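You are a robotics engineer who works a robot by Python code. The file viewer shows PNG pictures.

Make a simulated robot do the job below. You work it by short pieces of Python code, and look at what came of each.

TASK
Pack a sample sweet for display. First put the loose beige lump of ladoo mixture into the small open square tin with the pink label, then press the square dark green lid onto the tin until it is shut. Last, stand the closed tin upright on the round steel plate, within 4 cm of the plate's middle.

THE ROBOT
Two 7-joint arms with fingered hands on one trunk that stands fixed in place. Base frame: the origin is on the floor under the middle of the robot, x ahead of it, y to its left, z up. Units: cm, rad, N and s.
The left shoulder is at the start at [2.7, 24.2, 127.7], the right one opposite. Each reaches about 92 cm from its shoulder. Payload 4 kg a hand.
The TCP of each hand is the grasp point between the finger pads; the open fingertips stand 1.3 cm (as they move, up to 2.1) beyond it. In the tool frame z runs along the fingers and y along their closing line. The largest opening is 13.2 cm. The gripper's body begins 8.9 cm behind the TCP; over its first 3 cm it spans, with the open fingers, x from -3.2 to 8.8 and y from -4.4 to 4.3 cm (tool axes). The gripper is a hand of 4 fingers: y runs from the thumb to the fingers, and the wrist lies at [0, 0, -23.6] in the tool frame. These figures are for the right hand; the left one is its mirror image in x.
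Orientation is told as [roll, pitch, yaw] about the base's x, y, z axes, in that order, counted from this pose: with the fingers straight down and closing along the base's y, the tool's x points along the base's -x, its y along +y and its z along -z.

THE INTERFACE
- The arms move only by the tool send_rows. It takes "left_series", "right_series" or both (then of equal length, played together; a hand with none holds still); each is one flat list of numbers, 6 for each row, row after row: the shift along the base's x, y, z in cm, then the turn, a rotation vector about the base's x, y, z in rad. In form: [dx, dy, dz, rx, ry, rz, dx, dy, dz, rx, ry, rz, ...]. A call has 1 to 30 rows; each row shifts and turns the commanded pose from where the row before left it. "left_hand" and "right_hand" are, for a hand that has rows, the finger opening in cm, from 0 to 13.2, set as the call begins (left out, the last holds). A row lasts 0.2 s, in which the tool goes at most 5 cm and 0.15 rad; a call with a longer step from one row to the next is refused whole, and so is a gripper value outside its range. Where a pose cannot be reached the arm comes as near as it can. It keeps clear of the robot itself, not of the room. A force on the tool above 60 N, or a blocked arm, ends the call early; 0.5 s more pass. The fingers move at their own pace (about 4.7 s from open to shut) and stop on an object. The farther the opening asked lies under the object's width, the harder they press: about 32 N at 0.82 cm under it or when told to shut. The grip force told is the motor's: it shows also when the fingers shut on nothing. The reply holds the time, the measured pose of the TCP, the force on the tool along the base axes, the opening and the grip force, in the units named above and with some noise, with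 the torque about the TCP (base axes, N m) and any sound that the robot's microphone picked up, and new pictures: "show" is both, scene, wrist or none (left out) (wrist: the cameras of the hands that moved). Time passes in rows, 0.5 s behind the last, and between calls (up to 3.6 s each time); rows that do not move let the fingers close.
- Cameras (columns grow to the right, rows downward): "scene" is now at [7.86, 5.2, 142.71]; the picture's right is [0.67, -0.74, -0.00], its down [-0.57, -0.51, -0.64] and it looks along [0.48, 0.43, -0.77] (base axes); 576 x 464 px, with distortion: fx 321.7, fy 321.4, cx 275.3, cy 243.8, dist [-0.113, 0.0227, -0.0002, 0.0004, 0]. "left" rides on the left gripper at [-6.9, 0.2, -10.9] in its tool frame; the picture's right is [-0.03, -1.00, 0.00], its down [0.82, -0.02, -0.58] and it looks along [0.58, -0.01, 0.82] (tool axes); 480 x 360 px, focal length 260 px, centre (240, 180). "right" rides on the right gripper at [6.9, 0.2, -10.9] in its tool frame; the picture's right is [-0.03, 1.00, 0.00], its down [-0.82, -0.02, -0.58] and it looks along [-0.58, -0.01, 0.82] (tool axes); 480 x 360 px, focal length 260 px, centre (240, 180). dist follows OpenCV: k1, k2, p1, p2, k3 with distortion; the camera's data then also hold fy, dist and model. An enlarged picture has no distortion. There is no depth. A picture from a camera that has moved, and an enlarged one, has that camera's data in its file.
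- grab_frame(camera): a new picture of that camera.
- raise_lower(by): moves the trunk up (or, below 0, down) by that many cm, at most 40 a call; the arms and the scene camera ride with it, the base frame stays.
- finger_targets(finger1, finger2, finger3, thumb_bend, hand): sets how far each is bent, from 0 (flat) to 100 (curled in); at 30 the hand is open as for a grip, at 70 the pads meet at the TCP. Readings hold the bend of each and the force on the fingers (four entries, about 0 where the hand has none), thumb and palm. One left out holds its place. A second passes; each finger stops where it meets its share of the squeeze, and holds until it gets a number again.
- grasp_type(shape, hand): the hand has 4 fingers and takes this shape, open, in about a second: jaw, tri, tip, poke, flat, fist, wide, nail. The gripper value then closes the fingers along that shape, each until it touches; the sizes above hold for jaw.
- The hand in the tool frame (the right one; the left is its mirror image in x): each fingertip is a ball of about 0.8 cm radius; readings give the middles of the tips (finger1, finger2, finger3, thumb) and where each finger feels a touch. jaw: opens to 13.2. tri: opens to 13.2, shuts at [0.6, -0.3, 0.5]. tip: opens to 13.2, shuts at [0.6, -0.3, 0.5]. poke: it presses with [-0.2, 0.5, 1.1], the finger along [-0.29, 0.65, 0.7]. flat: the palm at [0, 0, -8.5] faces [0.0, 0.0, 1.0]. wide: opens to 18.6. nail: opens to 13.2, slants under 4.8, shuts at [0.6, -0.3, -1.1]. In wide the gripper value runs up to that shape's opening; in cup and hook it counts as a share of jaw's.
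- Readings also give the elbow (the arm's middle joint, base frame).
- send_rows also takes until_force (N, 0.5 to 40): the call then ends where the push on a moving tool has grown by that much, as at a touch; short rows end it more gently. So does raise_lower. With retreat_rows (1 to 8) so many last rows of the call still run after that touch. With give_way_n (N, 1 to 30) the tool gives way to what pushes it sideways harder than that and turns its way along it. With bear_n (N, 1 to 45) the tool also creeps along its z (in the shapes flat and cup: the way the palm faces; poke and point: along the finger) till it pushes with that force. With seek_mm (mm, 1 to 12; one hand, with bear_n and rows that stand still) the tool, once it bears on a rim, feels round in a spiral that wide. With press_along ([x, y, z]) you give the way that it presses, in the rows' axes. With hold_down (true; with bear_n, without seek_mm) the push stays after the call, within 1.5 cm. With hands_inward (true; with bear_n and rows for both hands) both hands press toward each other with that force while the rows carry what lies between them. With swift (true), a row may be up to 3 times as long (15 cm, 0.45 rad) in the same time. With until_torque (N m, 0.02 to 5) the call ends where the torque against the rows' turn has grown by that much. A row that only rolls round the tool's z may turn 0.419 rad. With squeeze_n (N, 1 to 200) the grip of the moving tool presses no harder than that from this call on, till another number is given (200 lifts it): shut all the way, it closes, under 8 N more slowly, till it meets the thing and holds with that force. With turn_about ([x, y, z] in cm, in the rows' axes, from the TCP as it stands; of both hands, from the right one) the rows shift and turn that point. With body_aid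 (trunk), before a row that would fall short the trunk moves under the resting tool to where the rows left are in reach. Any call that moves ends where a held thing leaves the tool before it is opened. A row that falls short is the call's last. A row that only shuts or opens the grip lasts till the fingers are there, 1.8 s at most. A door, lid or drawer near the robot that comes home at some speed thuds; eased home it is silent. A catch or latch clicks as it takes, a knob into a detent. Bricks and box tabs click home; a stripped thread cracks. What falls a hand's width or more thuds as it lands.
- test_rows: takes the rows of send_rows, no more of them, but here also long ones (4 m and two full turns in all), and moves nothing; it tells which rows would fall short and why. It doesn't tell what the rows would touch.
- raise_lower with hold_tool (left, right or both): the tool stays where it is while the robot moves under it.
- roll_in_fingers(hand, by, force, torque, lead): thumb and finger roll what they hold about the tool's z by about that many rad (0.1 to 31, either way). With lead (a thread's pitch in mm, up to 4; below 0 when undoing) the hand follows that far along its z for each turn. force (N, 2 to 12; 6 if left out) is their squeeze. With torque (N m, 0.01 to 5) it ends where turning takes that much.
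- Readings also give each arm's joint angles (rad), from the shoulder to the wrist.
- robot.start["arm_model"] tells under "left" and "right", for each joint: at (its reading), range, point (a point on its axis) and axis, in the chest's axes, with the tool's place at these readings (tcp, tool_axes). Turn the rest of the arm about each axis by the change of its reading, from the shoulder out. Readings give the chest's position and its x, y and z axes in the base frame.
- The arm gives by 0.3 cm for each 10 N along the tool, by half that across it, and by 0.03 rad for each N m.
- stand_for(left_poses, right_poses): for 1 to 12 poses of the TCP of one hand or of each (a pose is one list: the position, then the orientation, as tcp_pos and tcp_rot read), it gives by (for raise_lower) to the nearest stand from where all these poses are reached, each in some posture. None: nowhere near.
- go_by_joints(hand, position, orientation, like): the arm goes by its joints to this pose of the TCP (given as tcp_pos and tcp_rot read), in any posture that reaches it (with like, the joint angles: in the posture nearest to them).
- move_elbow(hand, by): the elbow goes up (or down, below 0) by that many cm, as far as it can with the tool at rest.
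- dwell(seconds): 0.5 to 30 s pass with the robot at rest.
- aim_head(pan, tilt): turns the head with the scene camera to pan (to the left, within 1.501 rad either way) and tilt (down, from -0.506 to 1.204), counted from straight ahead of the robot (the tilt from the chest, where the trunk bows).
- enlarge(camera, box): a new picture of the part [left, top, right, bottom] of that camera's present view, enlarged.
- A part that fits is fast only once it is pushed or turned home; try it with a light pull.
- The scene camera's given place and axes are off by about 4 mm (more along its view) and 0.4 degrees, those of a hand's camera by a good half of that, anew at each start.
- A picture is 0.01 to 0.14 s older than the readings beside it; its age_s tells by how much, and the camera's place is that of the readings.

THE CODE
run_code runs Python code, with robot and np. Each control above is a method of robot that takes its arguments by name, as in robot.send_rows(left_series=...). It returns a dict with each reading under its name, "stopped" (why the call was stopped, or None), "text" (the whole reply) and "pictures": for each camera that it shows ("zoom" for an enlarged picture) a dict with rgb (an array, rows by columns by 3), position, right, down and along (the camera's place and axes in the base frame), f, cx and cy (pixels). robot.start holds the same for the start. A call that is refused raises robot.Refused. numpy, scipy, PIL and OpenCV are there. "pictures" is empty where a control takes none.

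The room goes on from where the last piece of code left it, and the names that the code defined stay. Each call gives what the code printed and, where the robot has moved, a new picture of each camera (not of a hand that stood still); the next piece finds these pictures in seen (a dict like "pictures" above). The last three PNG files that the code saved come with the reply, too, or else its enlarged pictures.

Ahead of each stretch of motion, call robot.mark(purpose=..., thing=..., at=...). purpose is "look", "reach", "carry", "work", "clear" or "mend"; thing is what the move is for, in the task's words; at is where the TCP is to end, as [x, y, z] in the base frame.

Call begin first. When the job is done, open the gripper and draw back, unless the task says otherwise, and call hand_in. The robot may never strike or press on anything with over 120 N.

Request:
begin()

```text
The code runs in /workdir/runs/start0.
clock: 0.0
left_tcp_pos: [39.33, 54.32, 121.99]
left_tcp_rot: [0.0, 0.0, 0.0]
left_force: [-0.5, -0.6, -0.1]
left_wrist_torque: [0.01, 0.03, 0.0]
left_grip_width: 13.18
left_grip_force: 0.1
left_shape: jaw
left_bend: [30.0, 30.0, 30.0, 30.0]
left_finger forces: [0.0, 0.0, 0.0, 0.1, 0.0, 0.0]
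left_fingertips: [[-1.81, 7.45, 0.49], [1.76, 7.39, 0.58], [1.84, -7.43, 0.51], [-1.8, -7.37, 0.43]]
left_joint angles: [-0.023, 2.028, 0.126, 1.653, -1.11, 1.599, -1.442]
left_elbow: [6.56, 55.71, 143.41]
right_tcp_pos: [47.22, 0.46, 121.82]
right_tcp_rot: [-0.001, -0.001, 0.0]
right_force: [0.6, 0.1, -0.3]
right_wrist_torque: [0.02, 0.0, 0.0]
right_grip_width: 13.22
right_grip_force: 0.0
right_shape: jaw
right_bend: [30.0, 30.0, 30.0, 30.0]
right_finger forces: [0.1, 0.1, 0.0, 0.0, 0.1, 0.1]
right_fingertips: [[1.82, 7.41, 0.58], [-1.71, 7.41, 0.57], [-1.69, -7.35, 0.51], [1.77, -7.42, 0.56]]
right_joint angles: [1.93, 0.239, -1.501, 1.506, -1.253, 1.735, 2.875]
right_elbow: [35.61, -29.69, 139.28]
trunk travel left (down, up): [-50.3, 25.2]
chest position: [0.78, 0.09, 127.64]
chest axes: [[0.9996, -0.0002, -0.0274], [0.0002, 1.0, -0.0001], [0.0274, 0.0001, 0.9996]]
head pan, tilt: [0.731, 0.874]
at 0 s; pictures: scene, right, left
```

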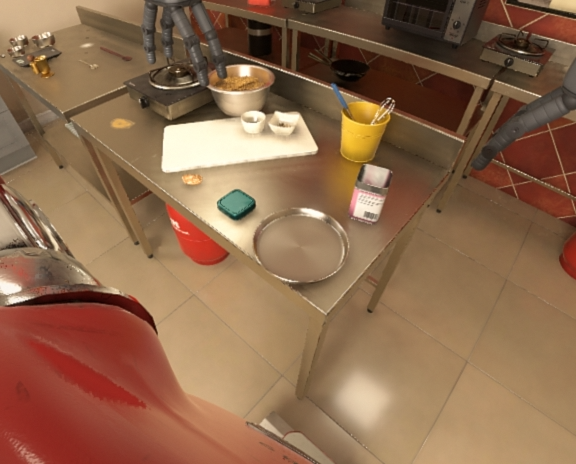

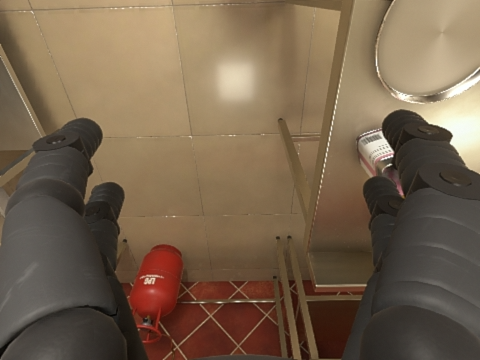

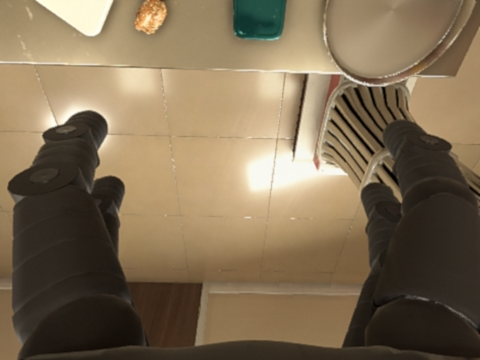

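```python
import numpy as np, cv2
from PIL import Image
S=robot.start
print(S.keys())
for k,v in S['pictures'].items():
    print(k,{a:b for a,b in v.items() if a!='rgb'})
print(S['arm_model'])
z1=robot.enlarge(camera='scene',box=[160,140,280,236])
z2=robot.enlarge(camera='scene',box=[325,150,421,230])
z3=robot.enlarge(camera='scene',box=[220,170,400,315])
for z in (z1,z2,z3):
    print({a:b for a,b in z['pictures']['zoom'].items() if a!='rgb'}, z['pictures']['zoom']['rgb'].shape)
```

```text
dict_keys(['stopped', 'text', 'clock', 'left_tcp_pos', 'left_tcp_rot', 'left_force', 'left_wrist_torque', 'left_grip_width', 'left_grip_force', 'left_shape', 'left_bend', 'left_finger forces', 'left_fingertips', 'left_joint angles', 'left_elbow', 'right_tcp_pos', 'right_tcp_rot', 'right_force', 'right_wrist_torque', 'right_grip_width', 'right_grip_force', 'right_shape', 'right_bend', 'right_finger forces', 'right_fingertips', 'right_joint angles', 'right_elbow', 'trunk travel left (down, up)', 'chest position', 'chest axes', 'head pan, tilt', 'pictures', 'arm_model'])
scene {'position': array([  7.86,   5.2 , 142.71]), 'right': array([ 6.674e-01, -7.447e-01, -4.000e-04]), 'down': array([-0.5717, -0.5119, -0.6412]), 'along': array([ 0.4773,  0.4282, -0.7674]), 'f': 321.7, 'cx': 275.3, 'cy': 243.8, 'fy': 321.4, 'dist': array([-0.113 ,  0.0227, -0.0002,  0.0004,  0.    ]), 'model': 'radial', 'age_s': 0.032}
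right {'position': array([ 40.21,   0.48, 132.71]), 'right': array([2.510e-02, 9.997e-01, 5.000e-04]), 'down': array([ 0.817 , -0.0207,  0.5762]), 'along': array([ 0.576 , -0.0141, -0.8173]), 'f': 259.7, 'cx': 240.0, 'cy': 180.0, 'age_s': 0.042}
left {'position': array([ 46.21,  54.56, 132.8 ]), 'right': array([ 0.0257, -0.9997, -0.0012]), 'down': array([-0.8157, -0.0217,  0.5781]), 'along': array([-0.5779, -0.0139, -0.816 ]), 'f': 259.7, 'cx': 240.0, 'cy': 180.0, 'age_s': 0.051}
{'left': {'at': [-0.02234, 2.02755, 0.12619, 1.65335, -1.1102, 1.59837, -1.44112], 'range': [[-1.15192, 2.96706], [-0.40143, 2.56563], [-2.56563, 2.56563], [0.03491, 2.51327], [-2.86234, 2.86234], [-2.00713, 2.00713], [-3.00197, 3.00197]], 'point': [[1.9, 17.03, 0.15], [1.9, 24.23, 0.15], [2.0, 33.75, 4.83], [5.31, 55.79, 16.03], [15.93, 57.19, 17.98], [37.91, 54.32, 19.19], [38.06, 54.32, 13.7]], 'axis': [[0.0, -1.0, -0.0001], [0.9998, 0.0, -0.0216], [-0.0095, -0.8974, -0.441], [0.1066, 0.4376, -0.8928], [-0.9901, 0.1293, -0.0548], [0.1293, 0.9916, 0.0036], [-0.0275, 0.0, 0.9996]], 'slides': [False, False, False, False, False, False, False], 'tcp': [38.56, 54.32, -4.43], 'tool_axes': [[-0.9996, -0.0001, -0.0275], [-0.0001, 1.0, 0.0], [0.0275, 0.0, -0.9996]]}, 'right': {'at': [1.92999, 0.23946, -1.50151, 1.50622, -1.25402, 1.73451, 2.87508], 'range': [[-1.15192, 2.96706], [-0.40143, 2.56563], [-2.56563, 2.56563], [0.03491, 2.51327], [-2.86234, 2.86234], [-2.00713, 2.00713], [-3.00197, 3.00197]], 'point': [[1.9, -17.05, 0.15], [1.9, -24.25, 0.15], [11.55, -26.76, 3.78], [34.66, -29.64, 12.7], [40.09, -20.62, 15.5], [45.75, 0.5, 19.27], [45.9, 0.5, 13.78]], 'axis': [[0.0, -1.0, -0.0001], [0.3522, 0.0001, -0.9359], [0.9092, -0.2371, 0.3421], [-0.3667, -0.0674, 0.9279], [0.2552, 0.9518, 0.17], [-0.9644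, 0.2633, -0.0263], [0.0273, 0.0, -0.9996]], 'slides': [False, False, False, False, False, False, False], 'tcp': [46.4, 0.5, -4.35], 'tool_axes': [[-0.9996, 0.0, -0.0273], [0.0, 1.0, 0.0], [0.0273, 0.0, -0.9996]]}}
{'position': array([  7.86,   5.2 , 142.71]), 'right': array([ 6.674e-01, -7.447e-01, -4.000e-04]), 'down': array([-0.5717, -0.5119, -0.6412]), 'along': array([ 0.4773,  0.4282, -0.7674]), 'f': 1498.7, 'cx': 552.7, 'cy': 497.1, 'age_s': 0.032} (461, 576, 3)
{'position': array([  7.86,   5.2 , 142.71]), 'right': array([ 6.674e-01, -7.447e-01, -4.000e-04]), 'down': array([-0.5717, -0.5119, -0.6412]), 'along': array([ 0.4773,  0.4282, -0.7674]), 'f': 1784.3, 'cx': -267.8, 'cy': 537.7, 'age_s': 0.032} (461, 576, 3)
{'position': array([  7.86,   5.2 , 142.71]), 'right': array([ 6.674e-01, -7.447e-01, -4.000e-04]), 'down': array([-0.5717, -0.5119, -0.6412]), 'along': array([ 0.4773,  0.4282, -0.7674]), 'f': 998.5, 'cx': 176.5, 'cy': 234.4, 'age_s': 0.032} (461, 576, 3)
at 0 s; pictures: 002_zoom.png, 003_zoom.png, 004_zoom.png
```

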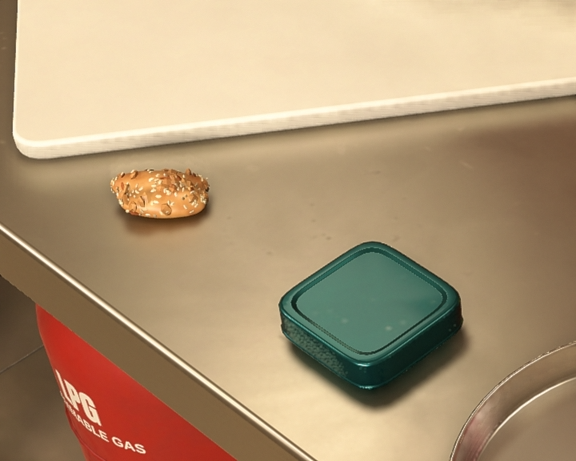

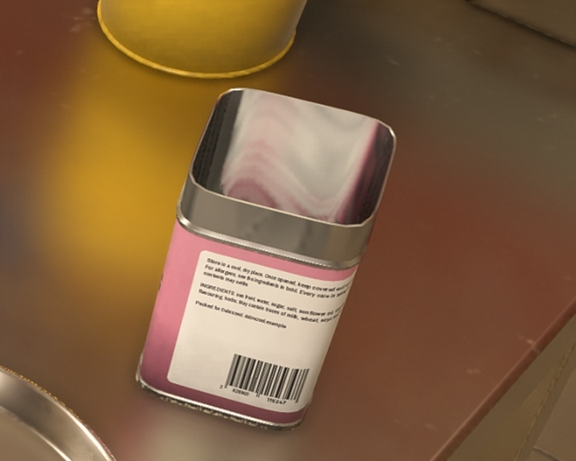

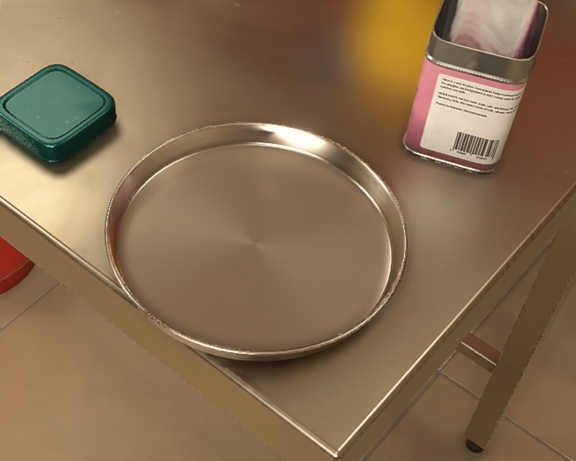

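```python
Z={'s_lump_lid':z1['pictures']['zoom'],'s_tin':z2['pictures']['zoom'],'s_plate':z3['pictures']['zoom']}
def zoom(name,cam,box):
    z=robot.enlarge(camera=cam,box=box)['pictures']['zoom']; Z[name]=z
    print(name,{a:b for a,b in z.items() if a in('f','cx','cy','position')}, z['rgb'].shape)
    return z
zoom('s_far','scene',[80,50,330,200])
zoom('l_lump_lid','left',[110,0,310,100])
zoom('r_tin','right',[320,90,440,210])
```

```text
s_far {'position': array([  7.86,   5.2 , 142.71]), 'f': 686.6, 'cx': 453.8, 'cy': 502.5} (461, 576, 3)
l_lump_lid {'position': array([ 46.21,  54.56, 132.8 ]), 'f': 623.3, 'cx': 312.0, 'cy': 432.0} (360, 480, 3)
r_tin {'position': array([ 40.21,   0.48, 132.71]), 'f': 779.1, 'cx': -180.0, 'cy': 270.0} (360, 480, 3)
at 0 s; pictures: 005_zoom.png, 006_zoom.png, 007_zoom.png
```

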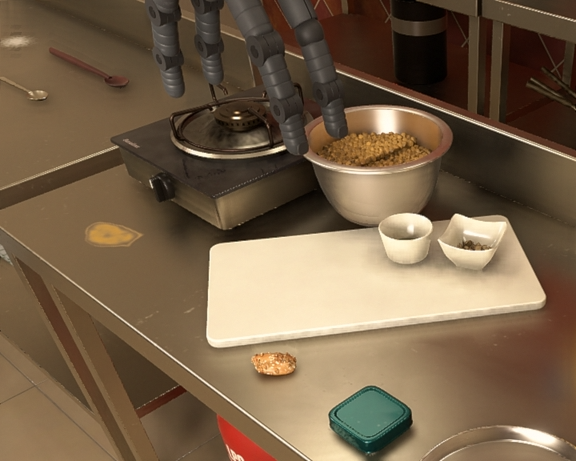

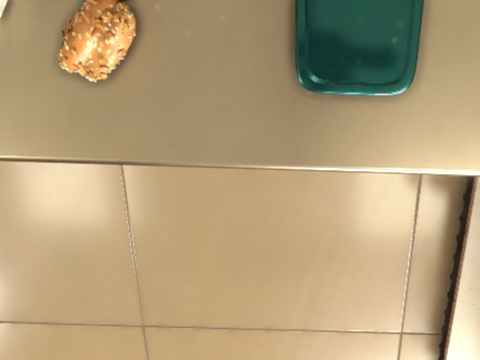

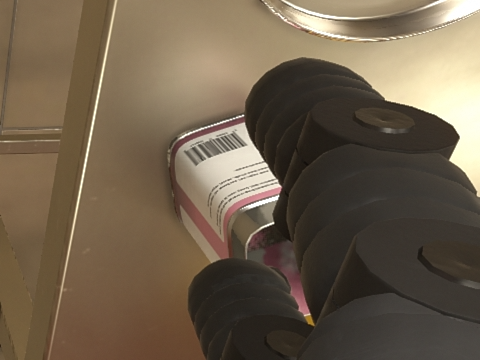

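```python
def ray(c,u,v):
    if 'dist' in c and c.get('dist') is not None:
        K=np.array([[c['f'],0,c['cx']],[0,c.get('fy',c['f']),c['cy']],[0,0,1.]])
        p=cv2.undistortPoints(np.array([[[u,v]]],float),K,np.array(c['dist'],float))[0,0]
        x,y=p
    else:
        x=(u-c['cx'])/c['f']; y=(v-c['cy'])/c['f']
    d=np.array(c['along'])+x*np.array(c['right'])+y*np.array(c['down'])
    return np.array(c['position'],float),d/np.linalg.norm(d)
def onz(c,u,v,z):
    o,d=ray(c,u,v); return o+d*(z-o[2])/d[2]
def tri(*obs):
    A=np.zeros((3,3));b=np.zeros(3);R=[]
    for c,u,v in obs:
        o,d=ray(c,u,v);M=np.eye(3)-np.outer(d,d);A+=M;b+=M@o;R.append((o,M))
    p=np.linalg.solve(A,b)
    return p.round(2),[round(float(np.linalg.norm(M@(p-o))),2) for o,M in R]
def proj(c,P):
    P=np.atleast_2d(P)-np.array(c['position'])
    x=P@np.array(c['right']);y=P@np.array(c['down']);z=P@np.array(c['along'])
    x=x/z;y=y/z
    if c.get('dist') is not None:
        k1,k2,p1,p2,k3=c['dist'];r2=x*x+y*y;s=1+k1*r2+k2*r2*r2
        x,y=x*s+2*p1*x*y+p2*(r2+2*x*x),y*s+p1*(r2+2*y*y)+2*p2*x*y
    return np.stack([c['f']*x+c['cx'],c.get('fy',c['f'])*y+c['cy']],1)
P0=S['pictures']
print('corner',tri((Z['s_plate'],337,456),(P0['left'],456,76)))
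print('lump',tri((Z['s_lump_lid'],160,192),(Z['l_lump_lid'],97,38)))
print('plate mid',tri((Z['s_plate'],254,243),(P0['left'],391,11),(P0['right'],442,33)))
print('barcode',tri((Z['s_tin'],265,381),(Z['r_tin'],214,147)))
zoom('l_plate','left',[310,0,480,100])
zoom('r_plate','right',[330,0,480,120])
zoom('s_lump','scene',[168,160,216,198])
```

```text
corner (array([36.11, 17.35, 86.3 ]), [0.14, 0.14])
lump (array([43.6 , 67.48, 88.27]), [0.1, 0.1])
plate mid (array([45.43, 31.81, 86.69]), [0.39, 0.53, 0.17])
barcode (array([61.94, 23.86, 89.8 ]), [0.0, 0.0])
l_plate {'position': array([ 46.21,  54.56, 132.8 ]), 'f': 733.3, 'cx': -197.6, 'cy': 508.2} (360, 480, 3)
r_plate {'position': array([ 40.21,   0.48, 132.71]), 'f': 779.1, 'cx': -240.0, 'cy': 540.0} (360, 480, 3)
s_lump {'position': array([  7.86,   5.2 , 142.71]), 'f': 3717.4, 'cx': 1266.0, 'cy': 991.5} (461, 576, 3)
at 0 s; pictures: 008_zoom.png, 009_zoom.png, 010_zoom.png
```

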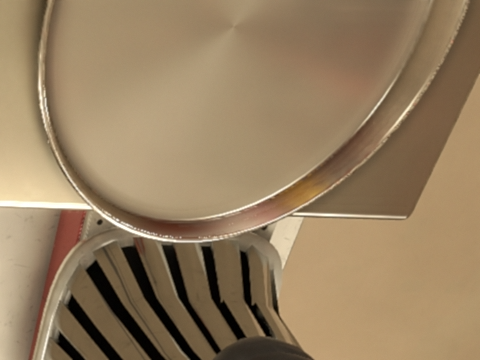

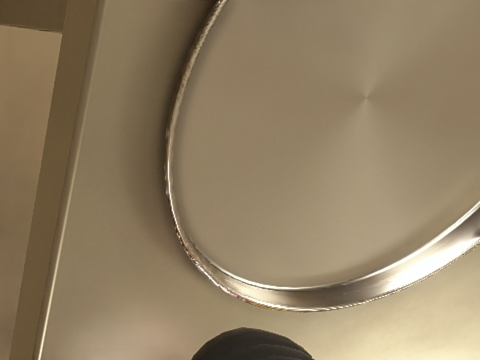

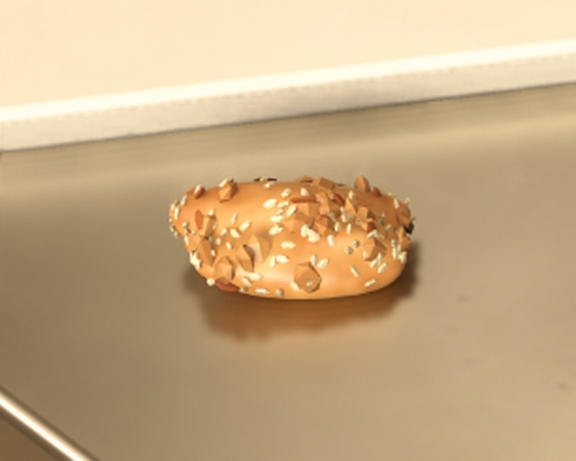

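```python
print('plate mid',tri((Z['s_plate'],254,243),(Z['l_plate'],233,28),(Z['r_plate'],365,98)))
print('corner',tri((Z['s_plate'],337,456),(Z['l_plate'],408,217)))
zt=86.5
print('lump scene ends',[onz(Z['s_lump'],u,v,zt+1.3).round(1) for u,v in[(169,218),(414,225)]])
print('lump left',[onz(Z['l_lump_lid'],u,v,zt+1.3).round(1) for u,v in[(60,62),(95,81),(135,25),(112,-8),(68,25),(122,62),(75,74)]])
print('lid left',[onz(Z['l_lump_lid'],u,v,zt+1.8).round(1) for u,v in[(296,0),(296,75),(315,94),(395,96),(413,78),(424,0)]])
for z in (87.5,88,88.5,89):
    print(z,'lid scene',[onz(Z['s_lump_lid'],u,v,z).round(1) for u,v in[(280,303),(372,242),(461,295),(367,367)]])
print('tin bottom',[onz(Z['s_tin'],u,v,zt).round(1) for u,v in[(137,378),(155,399),(280,429),(302,420)]])
for z in (96,97,98,99):
    print(z,'tin top',[onz(Z['s_tin'],u,v,z).round(1)[:2] for u,v in[(189,175),(215,195),(340,225),(372,217),(395,145),(378,120),(248,88),(220,97)]])
def show(name,c,box=None,scale=2,pts=None):
    im=c['rgb'].copy()
    if box is None: box=[0,0,im.shape[1],im.shape[0]]
    im=im[box[1]:box[3],box[0]:box[2]]
    im=cv2.resize(im,None,fx=scale,fy=scale,interpolation=cv2.INTER_CUBIC)
    if pts is not None:
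        for u,v in pts:
            cv2.circle(im,(int(round((u-box[0]+.5)*scale-.5)),int(round((v-box[1]+.5)*scale-.5))),1,(0,255,0),-1)
    Image.fromarray(im).save(name+'.png')
zoom('s_tin2','scene',[340,158,404,228])
zoom('s_lid2','scene',[208,180,266,226])
show('a',Z['s_tin2']);show('b',Z['s_lid2'])
```

```text
plate mid (array([45.45, 31.72, 86.74]), [0.32, 0.4, 0.14])
corner (array([36.04, 17.42, 86.26]), [0.25, 0.25])
lump scene ends [array([42.5, 70.6, 87.8]), array([46.1, 66.1, 87.8])]
lump left [array([42.2, 70.2, 87.8]), array([41.2, 68.2, 87.8]), array([44.2, 65.3, 87.8]), array([45.8, 66.4, 87.8]), array([44.1, 69.3, 87.8]), array([42.3, 66.4, 87.8]), array([41.5, 69.4, 87.8])]
lid left [array([45.7, 55.5, 88.3]), array([41.9, 55.5, 88.3]), array([40.9, 54.3, 88.3]), array([40.9, 49.2, 88.3]), array([41.9, 48.2, 88.3]), array([45.9, 48. , 88.3])]
87.5 lid scene [array([42.5, 56. , 87.5]), array([49.3, 56. , 87.5]), array([49.5, 49.2, 87.5]), array([42.3, 49. , 87.5])]
88 lid scene [array([42.2, 55.6, 88. ]), array([48.9, 55.5, 88. ]), array([49.1, 48.8, 88. ]), array([42. , 48.6, 88. ])]
88.5 lid scene [array([41.9, 55.1, 88.5]), array([48.6, 55. , 88.5]), array([48.7, 48.4, 88.5]), array([41.7, 48.2, 88.5])]
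89 lid scene [array([41.6, 54.6, 89. ]), array([48.2, 54.6, 89. ]), array([48.4, 48. , 89. ]), array([41.4, 47.8, 89. ])]
tin bottom [array([61.7, 29.3, 86.5]), array([61.1, 28. , 86.5]), array([63.2, 23. , 86.5]), array([64.3, 22.6, 86.5])]
96 tin top [array([63.9, 30.2]), array([63.5, 28.8]), array([65.2, 24. ]), array([66.5, 23.3]), array([71.3, 24.9]), array([72.4, 26.3]), array([70.6, 31.6]), array([69.3, 32.1])]
97 tin top [array([62.7, 29.7]), array([62.3, 28.3]), array([64. , 23.6]), array([65.3, 22.9]), array([70. , 24.5]), array([71. , 25.8]), array([69.3, 31. ]), array([68. , 31.5])]
98 tin top [array([61.5, 29.2]), array([61.1, 27.8]), array([62.8, 23.2]), array([64. , 22.6]), array([68.6, 24.1]), array([69.6, 25.4]), array([67.9, 30.4]), array([66.6, 31. ])]
99 tin top [array([60.3, 28.6]), array([59.9, 27.2]), array([61.6, 22.8]), array([62.8, 22.2]), array([67.2, 23.6]), array([68.2, 24.9]), array([66.6, 29.9]), array([65.3, 30.4])]
s_tin2 {'position': array([  7.86,   5.2 , 142.71]), 'f': 2052.3, 'cx': -340.7, 'cy': 562.3} (461, 576, 3)
s_lid2 {'position': array([  7.86,   5.2 , 142.71]), 'f': 3159.8, 'cx': 667.1, 'cy': 634.0} (461, 576, 3)
at 0 s; pictures: a.png, b.png
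```

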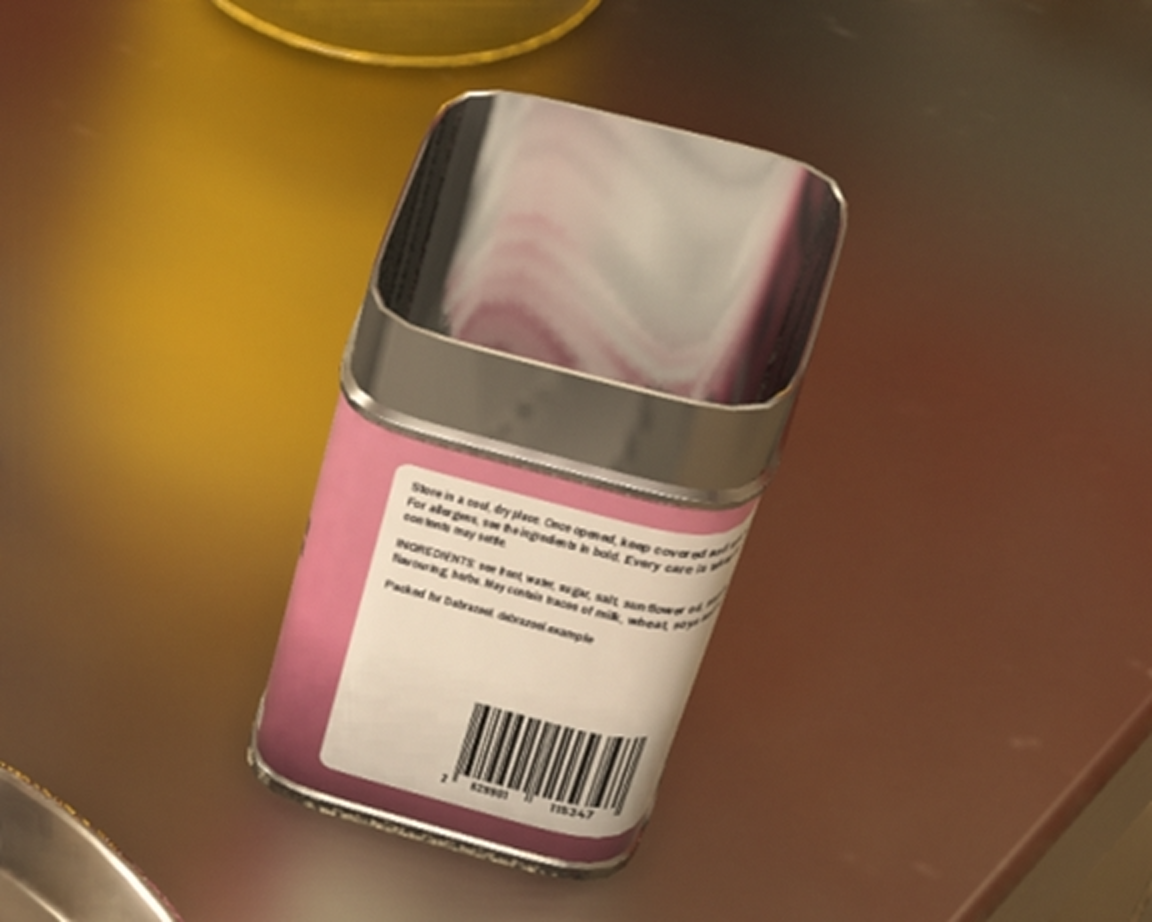

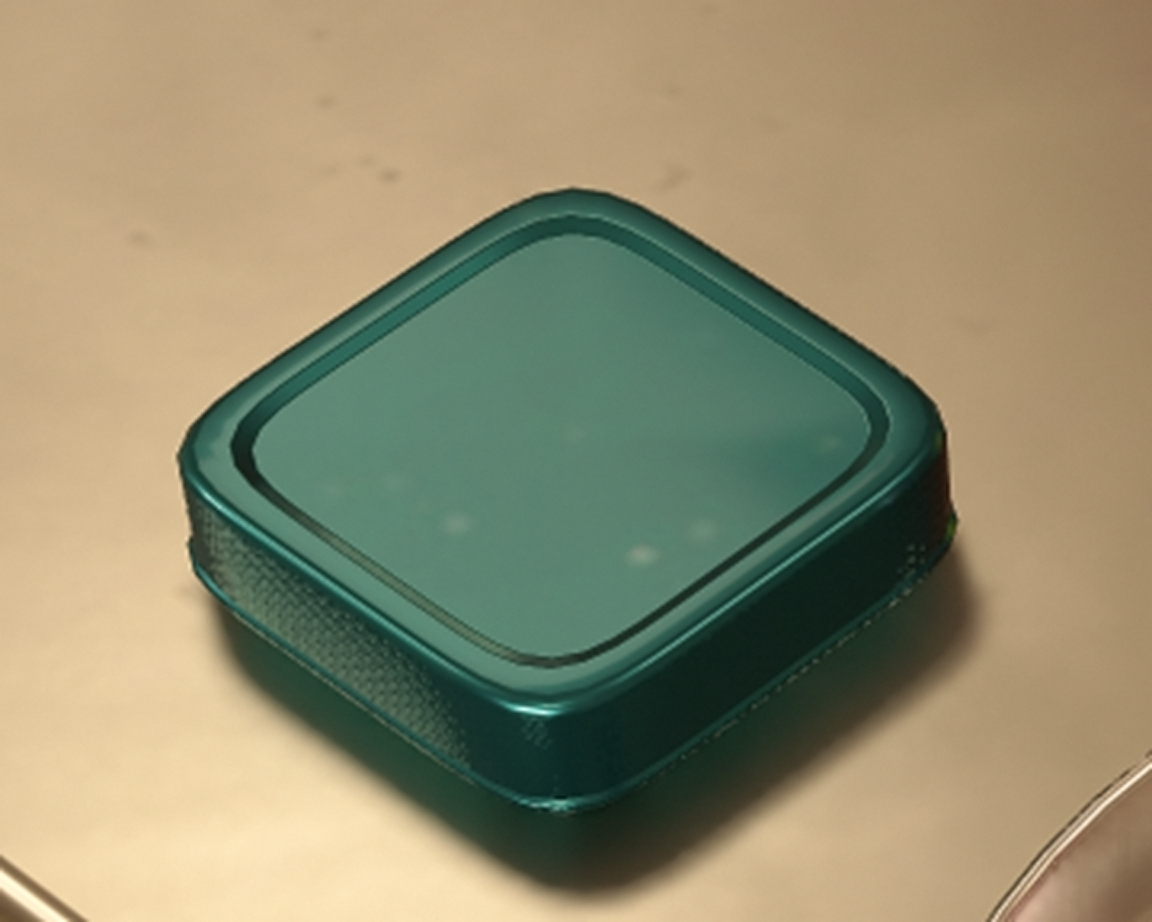

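```python
from scipy.optimize import least_squares
def sdf(p,cx,cy,yaw,w,r):
    c,s=np.cos(yaw),np.sin(yaw)
    x=(p[:,0]-cx)*c+(p[:,1]-cy)*s; y=-(p[:,0]-cx)*s+(p[:,1]-cy)*c
    q=np.stack([abs(x),abs(y)],1)-(w/2-r)
    return np.linalg.norm(np.maximum(q,0),axis=1)+np.minimum(q.max(1),0)-r
def rsq(cx,cy,yaw,w,r,z,n=12):
    P=[]
    for k in range(4):
        R=np.array([[np.cos(k*np.pi/2+yaw),-np.sin(k*np.pi/2+yaw)],[np.sin(k*np.pi/2+yaw),np.cos(k*np.pi/2+yaw)]])
        h=w/2-r
        for t in np.linspace(-h,h,n,endpoint=False):P.append(R@[w/2,t])
        for a in np.linspace(0,np.pi/2,5,endpoint=False):P.append(R@[h+r*np.cos(a),h+r*np.sin(a)])
    P=np.array(P)+[cx,cy]
    return np.c_[P,np.full(len(P),z)]
def u2(pts,s=2): return [((u+.5)/s-.5,(v+.5)/s-.5) for u,v in pts]
def fit(c,pts,z,x0):
    p=np.array([onz(c,u,v,z) for u,v in pts])
    r=least_squares(lambda x:sdf(p,*x),x0)
    return r.x.round(3),np.abs(r.fun).max().round(3)
tin_top=u2([(372,283),(383,308),(415,328),(560,367),(705,405),(745,407),(783,396),(801,372),(825,293),(846,215),(840,187),(812,166),(775,154),(650,124),(535,96),(497,91),(465,95),(443,110),(430,135),(400,205),(380,255)])
tin_bot=u2([(250,760),(262,785),(290,800),(420,840),(555,877),(590,880),(620,870)])
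for z in(97.5,98,98.5): print(z,fit(Z['s_tin2'],tin_top,z,[65.4,26.8,.35,7.3,1.3]))
p=np.array([onz(Z['s_tin2'],u,v,86.5) for u,v in tin_bot])
for z in(97.5,98,98.5):
    x,_=fit(Z['s_tin2'],tin_top,z,[65.4,26.8,.35,7.3,1.3]);print(z,sdf(p,*x).round(2))
lid_in=u2([(252,455),(270,415),(390,328),(520,247),(572,233),(625,247),(740,318),(850,392),(870,425),(852,470),(730,560),(610,640),(550,655),(495,640),(380,568),(275,495)])
lid_bot=u2([(193,570),(215,600),(350,698),(490,795),(555,813),(615,802),(780,688),(935,568),(956,530)])
for z in (88.3,88.6,88.9): print(z,fit(Z['s_lid2'],lid_in,z,[45.2,51.8,0,6,1]))
print('lidbot',fit(Z['s_lid2'],lid_bot,86.5,[45.2,51.8,0,7.7,1.4]))
print('spot',tri((Z['s_lid2'],320,276.5),(Z['l_lump_lid'],394,42)),tri((Z['s_lid2'],228,261.5),(Z['l_lump_lid'],359,61)))
print('bucket',[onz(P0['scene'],u,v,86.5).round(1) for u,v in[(341,151),(357,162),(374,156)]])
print('bucket top',[onz(P0['scene'],u,v,101).round(1) for u,v in[(342,110),(365,125),(390,118),(366,101)]])
print('board',[onz(P0['scene'],u,v,87).round(1) for u,v in[(163,172),(318,154),(164,128)]])
print('plate rim',[onz(Z['s_plate'],u,v,89).round(1) for u,v in[(105,230),(250,122),(407,240),(260,356)]])
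```

```text
97.5 (array([66.038, 26.996,  0.325,  7.332,  1.335]), np.float64(0.043))
98 (array([65.395, 26.755,  0.325,  7.251,  1.32 ]), np.float64(0.042))
98.5 (array([64.751, 26.514,  0.325,  7.17 ,  1.305]), np.float64(0.042))
97.5 [0.36 0.57 0.55 0.59 0.54 0.52 0.38]
98 [ 0.08  0.07 -0.07 -0.06 -0.1  -0.04  0.02]
98.5 [ 0.07 -0.25 -0.64 -0.7  -0.74 -0.46 -0.08]
88.3 (array([ 4.5352e+01,  5.1913e+01, -3.0000e-03,  6.2140e+00,  1.2530e+00]), np.float64(0.059))
88.6 (array([ 4.5145e+01,  5.1656e+01, -3.0000e-03,  6.1800e+00,  1.2460e+00]), np.float64(0.059))
88.9 (array([ 4.4939e+01,  5.1398e+01, -3.0000e-03,  6.1450e+00,  1.2390e+00]), np.float64(0.059))
lidbot (array([ 4.5408e+01,  5.1979e+01, -3.0000e-03,  7.7360e+00,  1.4080e+00]), np.float64(0.026))
spot (array([44.03, 49.46, 88.76]), [0.28, 0.28]) (array([42.95, 51.52, 88.75]), [0.22, 0.22])
bucket [array([83.8, 46.3, 86.5]), array([82.3, 39.6, 86.5]), array([88.5, 37.4, 86.5])]
bucket top [array([ 80.7,  46.4, 101. ]), array([ 78.2,  37.7, 101. ]), array([ 86.1,  34.8, 101. ]), array([ 90.1,  44.5, 101. ])]
board [array([41. , 77.9, 87. ]), array([77. , 50.1, 87. ]), array([55.4, 98.1, 87. ])]
plate rim [array([38.2, 39.2, 89. ]), array([53.5, 38.5, 89. ]), array([51.6, 22.9, 89. ]), array([37.3, 24.5, 89. ])]
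at 0 s; pictures: none, as the robot has not moved
```

```python
from scipy.spatial.transform import Rotation as Rot
poses=[[43.6,67.7,88,0,0,-.85],[65.4,26.8,104,0,0,-.46],[65.4,26.8,96,0,0,-.46],[45.3,51.9,88,0,0,0],[65.4,26.8,103,0,0,.325],[65.4,26.8,93,0,0,.325],[45.4,31.7,93,0,0,.325]]
print(robot.stand_for(left_poses=poses)['text'])
cur=np.array([39.33,54.32,121.99,0,0,0]);rows=[]
for p in poses:
    rows+=list(np.array(p)-cur);cur=np.array(p)
print(robot.test_rows(left_series=[float(x) for x in rows])['text'])
zoom('s_hand','scene',[120,0,250,104])
zoom('l_lump','left',[120,0,184,48])
```

```text
by: -20.0
left hand would fall short: row 2, 3, 4, 5, 6, 7 (row 2: joint 1, 2 at its end (1 is at the shoulder); short by 8.8 cm and 0.07 rad; another posture of the arm reaches the last pose; with body_aid the robot looks for a place from which the rows are in reach)
left fingertips at the last pose, as now bent (base frame): [[44.6, 39.3, 92.6], [41.2, 38.1, 92.6], [45.9, 24.1, 92.6], [49.3, 25.3, 92.6]]
s_hand {'position': array([  7.86,   5.2 , 142.71]), 'f': 1190.5, 'cx': 651.4, 'cy': 990.2} (461, 576, 3)
l_lump {'position': array([ 46.21,  54.56, 132.8 ]), 'f': 1947.7, 'cx': 900.0, 'cy': 1350.0} (360, 480, 3)
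at 0 s; pictures: scene, 015_zoom.png, 016_zoom.png
```

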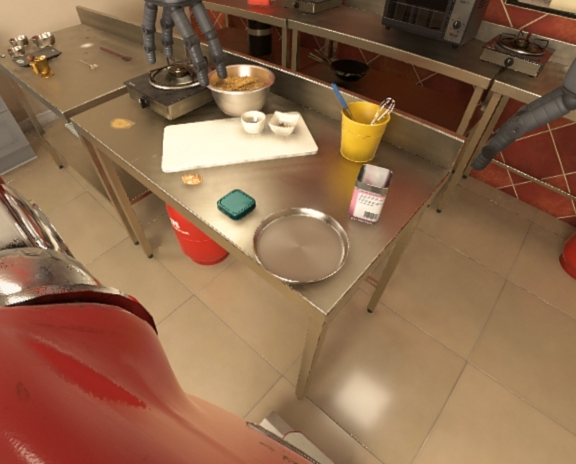

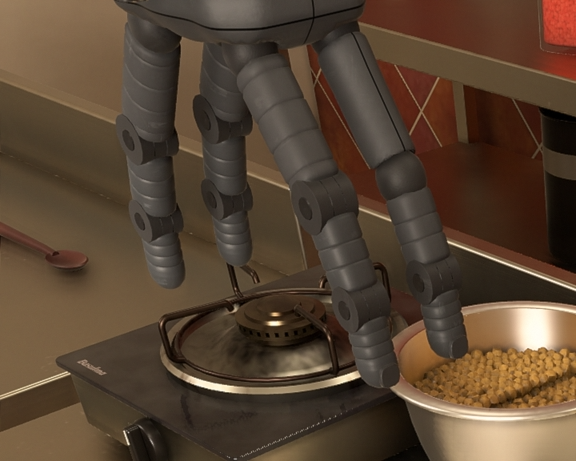

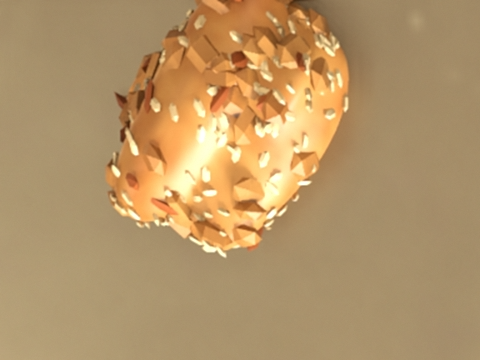

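```python
AM=S['arm_model']['left']
at=np.array(AM['at']);rng=np.array(AM['range']);pts=np.array(AM['point']);axs=np.array(AM['axis'])
axs/=np.linalg.norm(axs,axis=1)[:,None]
R0=np.diag([-1.,1,-1])
def toolR(rpy): return Rot.from_euler('xyz',rpy).as_matrix()@R0
def fk(q,cp,ca):
    R=np.eye(3);t=np.zeros(3);J=[]
    for i in range(7):
        J.append(R@pts[i]+t)
        Ri=Rot.from_rotvec(axs[i]*(q[i]-at[i])).as_matrix();ti=pts[i]-Ri@pts[i]
        t=R@ti+t;R=R@Ri
    C=np.array(ca).T
    return C@(R@np.array(AM['tcp'])+t)+cp, C@R@np.array(AM['tool_axes']).T, np.array(J)@C.T+cp
cp=np.array(S['chest position']);ca=S['chest axes']
print(fk(np.array(S['left_joint angles']),cp,ca))
def ik(p,q0,cp,ca,ez=None):
    Rt=toolR(p[3:])
    def f(q):
        P,R,J=fk(q,cp,ca)
        r=[P-p[:3],30*Rot.from_matrix(R@Rt.T).as_rotvec(),.02*(q-q0)]
        if ez is not None:r.append([.1*(J[3][2]-ez)])
        return np.concatenate(r)
    r=least_squares(f,np.clip(q0,rng[:,0]+.02,rng[:,1]-.02),bounds=(rng[:,0],rng[:,1]))
    return r.x,np.linalg.norm(r.fun[:6]),fk(r.x,cp,ca)[2][3]
for dz in (0,-10,-20):
    q=np.array(S['left_joint angles']);print(dz)
    for p in poses:
        q,e,el=ik(np.array(p),q,cp+[0,0,dz],ca);print(q.round(2),round(e,2),el.round(0))
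for p in poses: print(p,robot.stand_for(left_poses=[p])['text'])
```

```text
(array([ 39.19592532,  54.41349244, 122.13817805]), array([[-9.99952750e-01,  6.10620560e-04, -1.22777962e-03],
       [ 6.07510424e-04,  9.99999824e-01,  2.02695533e-04],
       [ 1.22792644e-03,  2.10138789e-04, -9.99952895e-01]]), array([[  2.686756  ,  17.119635  , 127.736177  ],
       [  2.68819552,  24.319635  , 127.73545701],
       [  2.92158883,  33.83797535, 132.41401976],
       [  6.54941926,  55.8736169 , 143.52363193],
       [ 17.21947713,  57.27498485, 145.17509325],
       [ 39.22474709,  54.4087039 , 145.76652222],
       [ 39.21696892,  54.40981696, 140.27461379]]))
0
[-1.15  2.2   0.    1.08 -0.45  0.78 -2.99] 0.18 [ 23.  53. 133.]
[-1.15  2.57  0.87  1.28 -1.1   1.16 -1.52] 4.06 [ 32.  42. 138.]
[-1.15  2.57  0.69  1.38 -1.07  0.92 -1.51] 6.54 [ 32.  42. 137.]
[-1.09  2.1   0.37  1.54 -1.22  0.81 -1.36] 0.0 [ 21.  54. 133.]
[-1.15  2.57  0.85  1.29 -1.1   1.13 -0.74] 4.3 [ 32.  42. 138.]
[-1.15  2.57  0.64  1.42 -1.07  0.83 -0.71] 7.8 [ 32.  42. 137.]
[-0.98  2.45  0.4   1.9  -1.29  0.73 -0.43] 0.0 [ 28.  46. 140.]
-10
[-0.86  1.95  0.31  1.18 -1.08  1.13 -2.7 ] 0.0 [ 15.  57. 124.]
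[-1.15  2.57  1.13  1.16 -1.19  1.45 -1.54] 2.83 [ 32.  41. 128.]
[-1.15  2.57  0.92  1.25 -1.12  1.22 -1.53] 3.65 [ 32.  42. 128.]
[-1.02  1.87  0.74  1.63 -1.43  1.23 -1.29] 0.0 [ 15.  57. 122.]
[-1.15  2.57  1.1   1.17 -1.18  1.43 -0.75] 2.86 [ 32.  41. 128.]
[-1.15  2.57  0.85  1.29 -1.1   1.13 -0.74] 4.3 [ 32.  42. 128.]
[-0.89  2.23  0.69  1.95 -1.32  1.13 -0.44] 0.0 [ 23.  51. 130.]
-20
[-0.59  1.96  0.27  1.19 -1.13  1.35 -2.68] 0.0 [ 13.  57. 117.]
[-1.15  2.57  1.42  1.07 -1.32  1.71 -1.54] 3.66 [ 32.  41. 119.]
[-1.15  2.57  1.19  1.13 -1.21  1.51 -1.54] 2.83 [ 32.  41. 119.]
[-1.07  1.81  1.11  1.64 -1.46  1.56 -1.29] 0.0 [ 13.  58. 112.]
[-1.15  2.57  1.39  1.07 -1.3   1.68 -0.75] 3.49 [ 32.  41. 119.]
[-1.15  2.57  1.1   1.17 -1.18  1.43 -0.75] 2.86 [ 32.  41. 118.]
[-0.94  2.12  1.06  1.91 -1.28  1.49 -0.44] 0.0 [ 21.  53. 118.]
[43.6, 67.7, 88, 0, 0, -0.85] by: -20.0
[65.4, 26.8, 104, 0, 0, -0.46] by: 0.0
[65.4, 26.8, 96, 0, 0, -0.46] by: -20.0
[45.3, 51.9, 88, 0, 0, 0] by: 0.0
[65.4, 26.8, 103, 0, 0, 0.325] by: 0.0
[65.4, 26.8, 93, 0, 0, 0.325] by: -20.0
[45.4, 31.7, 93, 0, 0, 0.325] by: 0.0
at 0 s; pictures: scene
```

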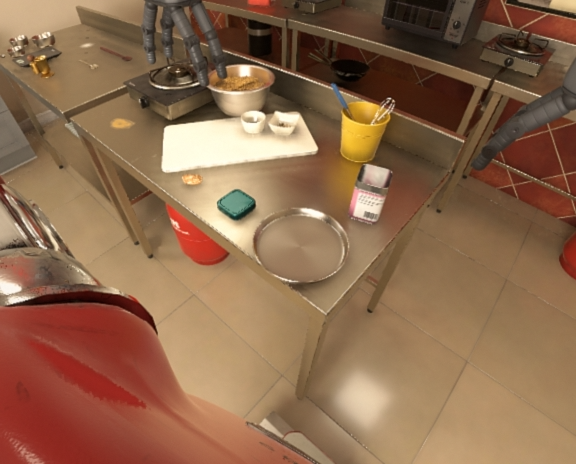

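```python
for dz in (0,-10,-20):
    q=np.array([1.5,.9,-1.5,1.2,-1.3,1.3,-2.2]);print(dz)
    for p in [[43.6,67.7,102,0,0,-.85]]+poses:
        q,e,el=ik(np.array(p),q,cp+[0,0,dz],ca);print(q.round(2),round(e,2),el.round(0))
q0=np.array(S['left_joint angles'])
for dz,zz in((0,118),(0,105),(-15,102)):
  for g in ([.3,1.2,-.3,1.2,-1.3,1.3,-2.2],[.8,1.1,-.8,1.2,-1.3,1.3,-2.2],[1.5,.9,-1.5,1.2,-1.3,1.3,-2.2],[2,1.2,-2,1.2,-1.3,1.3,-2.2]):
    q1,e,el=ik(np.array([43.6,67.7,zz,0,0,-.85]),np.array(g),cp+[0,0,dz],ca)
    print(dz,zz,q1.round(2),round(e,2),el.round(0),[tuple(fk(q0+(q1-q0)*t,cp+[0,0,dz],ca)[0].round(0).astype(int).tolist()) for t in np.linspace(0,1,6)])
```

```text
0
[ 1.54  1.39 -1.56  1.2  -1.56  1.52 -2.61] 0.0 [ 12.  59. 127.]
[ 1.27  1.29 -1.64  1.06 -1.46  1.19 -2.66] 0.0 [ 15.  57. 123.]
[ 1.64  0.51 -1.66  0.99 -1.51  1.53 -1.56] 0.0 [ 35.  39. 129.]
[ 1.52  0.49 -1.68  0.95 -1.54  1.41 -1.57] 0.0 [ 35.  38. 125.]
[ 1.39  1.27 -1.77  1.54 -1.62  1.17 -1.29] 0.0 [ 16.  57. 124.]
[ 1.63  0.51 -1.69  0.99 -1.49  1.5  -0.77] 0.0 [ 35.  39. 129.]
[ 1.48  0.47 -1.72  0.92 -1.53  1.35 -0.8 ] 0.0 [ 35.  38. 124.]
[ 1.49  1.06 -1.76  1.9  -1.71  1.32 -0.38] 0.0 [ 23.  54. 125.]
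-10
[ 1.72  1.36 -1.49  1.17 -1.63  1.77 -2.62] 0.0 [ 13.  58. 119.]
[ 1.47  1.37 -1.6   1.18 -1.53  1.42 -2.62] 0.0 [ 13.  58. 116.]
[ 1.76  0.49 -1.59  0.93 -1.49  1.7  -1.58] 0.0 [ 35.  38. 123.]
[ 1.65  0.51 -1.61  0.99 -1.52  1.58 -1.56] 0.0 [ 35.  39. 119.]
[ 1.55  1.35 -1.69  1.63 -1.59  1.41 -1.28] 0.0 [ 14.  58. 117.]
[ 1.76  0.49 -1.62  0.94 -1.47  1.68 -0.79] 0.0 [ 35.  38. 123.]
[ 1.62  0.51 -1.65  0.99 -1.52  1.52 -0.77] 0.0 [ 35.  39. 118.]
[ 1.65  1.09 -1.66  1.95 -1.57  1.52 -0.39] 0.0 [ 22.  54. 118.]
-20
[ 1.96  1.26 -1.5   1.03 -1.7   1.99 -2.68] 0.0 [ 15.  57. 113.]
[ 1.72  1.38 -1.61  1.19 -1.58  1.66 -2.61] 0.0 [ 12.  58. 109.]
[ 1.9   0.38 -1.56  0.72 -1.47  1.86 -1.68] 0.0 [ 35.  35. 118.]
[ 1.79  0.47 -1.58  0.9  -1.49  1.74 -1.59] 0.0 [ 35.  38. 114.]
[ 1.73  1.35 -1.62  1.64 -1.54  1.65 -1.28] 0.0 [ 13.  58. 109.]
[ 1.89  0.4  -1.58  0.75 -1.46  1.84 -0.88] 0.0 [ 35.  35. 118.]
[ 1.75  0.49 -1.6   0.94 -1.48  1.68 -0.79] 0.0 [ 35.  38. 113.]
[ 1.81  1.08 -1.58  1.91 -1.42  1.71 -0.4 ] 0.0 [ 22.  54. 112.]
0 118 [ 1.53  1.28 -1.    1.1  -1.83  2.01 -2.67] 0.0 [ 15.  57. 129.] [(39, 54, 122), (36, 63, 122), (35, 67, 119), (36, 69, 116), (40, 69, 115), (44, 68, 118)]
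0 118 [ 1.53  1.28 -1.    1.1  -1.83  2.01 -2.67] 0.0 [ 15.  57. 129.] [(39, 54, 122), (36, 63, 122), (35, 67, 119), (36, 69, 116), (40, 69, 115), (44, 68, 118)]
0 118 [ 1.86  1.31 -1.48  1.1  -1.67  1.91 -2.65] 0.0 [ 14.  58. 131.] [(39, 54, 122), (35, 63, 121), (34, 67, 117), (36, 68, 113), (40, 67, 113), (44, 68, 118)]
0 118 [ 2.24  1.3  -2.02  1.1  -1.5   1.8  -2.65] 0.0 [ 13.  58. 134.] [(39, 54, 122), (35, 63, 119), (34, 66, 114), (37, 65, 110), (41, 65, 111), (44, 68, 118)]
0 105 [ 0.85  1.28 -0.5   1.2  -1.89  1.81 -2.65] 0.0 [ 13.  58. 122.] [(39, 54, 122), (38, 61, 120), (37, 66, 117), (38, 69, 112), (40, 69, 108), (44, 68, 105)]
0 105 [ 1.06  1.34 -0.84  1.2  -1.75  1.72 -2.62] 0.0 [ 12.  58. 124.] [(39, 54, 122), (37, 62, 120), (37, 66, 116), (37, 68, 111), (40, 69, 107), (44, 68, 105)]
0 105 [ 1.59  1.39 -1.53  1.2  -1.58  1.6  -2.61] 0.0 [ 12.  59. 128.] [(39, 54, 122), (36, 62, 119), (35, 66, 114), (36, 68, 108), (39, 67, 105), (44, 68, 105)]
0 105 [ 2.01  1.37 -2.08  1.2  -1.46  1.51 -2.61] 0.0 [ 12.  58. 130.] [(39, 54, 122), (35, 63, 118), (34, 66, 111), (36, 66, 105), (40, 65, 103), (44, 68, 105)]
-15 102 [ 1.44  1.28 -0.9   1.11 -1.86  2.01 -2.67] 0.0 [ 15.  58. 113.] [(39, 54, 107), (37, 62, 107), (35, 67, 104), (36, 69, 101), (39, 69, 100), (44, 68, 102)]
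-15 102 [ 1.44  1.28 -0.9   1.11 -1.86  2.01 -2.67] 0.0 [ 15.  58. 113.] [(39, 54, 107), (37, 62, 107), (35, 67, 104), (36, 69, 101), (39, 69, 100), (44, 68, 102)]
-15 102 [ 1.84  1.32 -1.48  1.11 -1.66  1.89 -2.64] 0.0 [ 14.  58. 116.] [(39, 54, 107), (36, 63, 106), (34, 67, 101), (36, 68, 98), (40, 67, 98), (44, 68, 102)]
-15 102 [ 2.22  1.31 -2.02  1.11 -1.5   1.78 -2.64] 0.0 [ 13.  58. 119.] [(39, 54, 107), (35, 63, 104), (34, 66, 99), (37, 66, 95), (41, 65, 96), (44, 68, 102)]
at 0 s; pictures: none, as the robot has not moved
```

```python
def rep(r,h='left'):
    print('stopped:',r['stopped'],'| t',r.get('clock'))
    for k in('tcp_pos','tcp_rot','force','wrist_torque','grip_width','grip_force','bend','finger forces','fingertips','joint angles'):
        print(' ',k,r.get(h+'_'+k))
    known=set(S.keys())
    for k in r:
        if k not in known: print('  *',k,r[k])
robot.mark(purpose='reach',thing='lump of ladoo mixture',at=[43.6,67.7,88.1])
r=robot.grasp_type(shape='tip',hand='left')
r=robot.go_by_joints(hand='left',position=[43.6,67.7,101],orientation=[0,0,-.85],like=[1.45,1.39,-1.45,1.2,-1.58,1.55,-2.61])
print(r['text'])
```

```text
clock: 5.6
left_tcp_pos: [43.66, 67.73, 100.96]
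left_tcp_rot: [-0.002, -0.003, -0.847]
left_force: [0.4, -0.8, 0.2]
left_wrist_torque: [0.03, 0.02, -0.01]
left_grip_width: 13.18
left_grip_force: 0.1
left_shape: tip
left_bend: [30.0, 30.0, 30.0, 30.0]
left_finger forces: [0.1, 0.0, 0.0, 0.0, 0.0, 0.0]
left_fingertips: [[-1.81, 7.45, 0.49], [1.76, 7.39, 0.58], [1.84, -7.43, 0.51], [-1.8, -7.37, 0.43]]
left_joint angles: [1.389, 1.388, -1.398, 1.199, -1.59, 1.524, -2.609]
left_elbow: [11.96, 58.48, 126.19]
right_tcp_pos: [47.24, 0.46, 121.83]
right_tcp_rot: [-0.001, 0.001, 0.0]
right_force: [0.9, 0.4, -0.7]
right_wrist_torque: [-0.01, -0.04, -0.02]
right_grip_width: 13.22
right_grip_force: 0.0
right_shape: jaw
right_bend: [30.0, 30.0, 30.0, 30.0]
right_finger forces: [0.0, 0.0, 0.0, 0.0, 0.0, 0.1]
right_fingertips: [[1.82, 7.41, 0.58], [-1.71, 7.41, 0.57], [-1.69, -7.35, 0.51], [1.77, -7.42, 0.56]]
right_joint angles: [1.932, 0.239, -1.504, 1.504, -1.251, 1.733, 2.873]
right_elbow: [35.82, -29.7, 139.59]
trunk travel left (down, up): [-50.3, 25.2]
chest position: [0.77, 0.09, 127.66]
chest axes: [[0.9996, 0.0, -0.0273], [0.0, 1.0, -0.0001], [0.0273, 0.0, 0.9996]]
head pan, tilt: [0.731, 0.874]
at 6 s; pictures: scene, left
```

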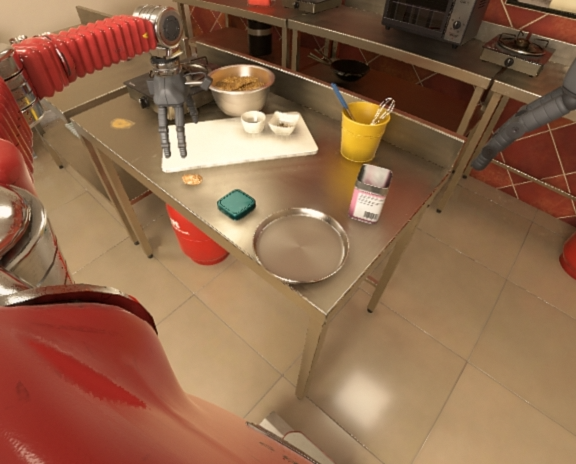

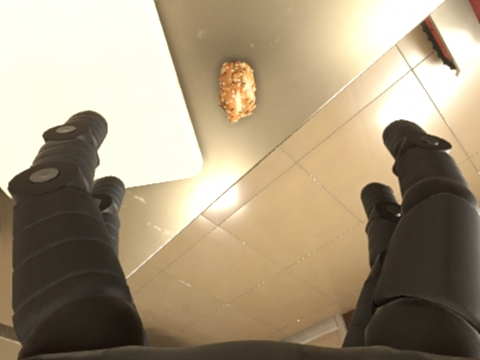

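```python
L1=seen['left']
z=zoom('l_lump2','left',[178,46,298,136])
im=z['rgb'].astype(int)
show('a',z)
cur=np.array([43.66,67.73,100.96,0,0,-.847]);rows=[]
for p in poses:
    rows+=list(np.array(p)-cur);cur=np.array(p)
print(robot.test_rows(left_series=[float(x) for x in rows])['text'])
print('board',[onz(L1,u,v,87.6).round(1) for u,v in[(155,0),(180,85),(203,165)]])
```

```text
l_lump2 {'position': array([ 48.32,  62.67, 111.84]), 'f': 1038.8, 'cx': 248.0, 'cy': 536.0} (360, 480, 3)
every row is in reach
left fingertips at the last pose, as now bent (base frame): [[44.7, 39.3, 92.5], [41.3, 38.1, 92.5], [46.0, 24.1, 92.5], [49.4, 25.2, 92.5]]
board [array([53. , 67.3, 87.6]), array([47.9, 71.2, 87.6]), array([41.1, 76.5, 87.6])]
at 6 s; pictures: scene, a.png
```

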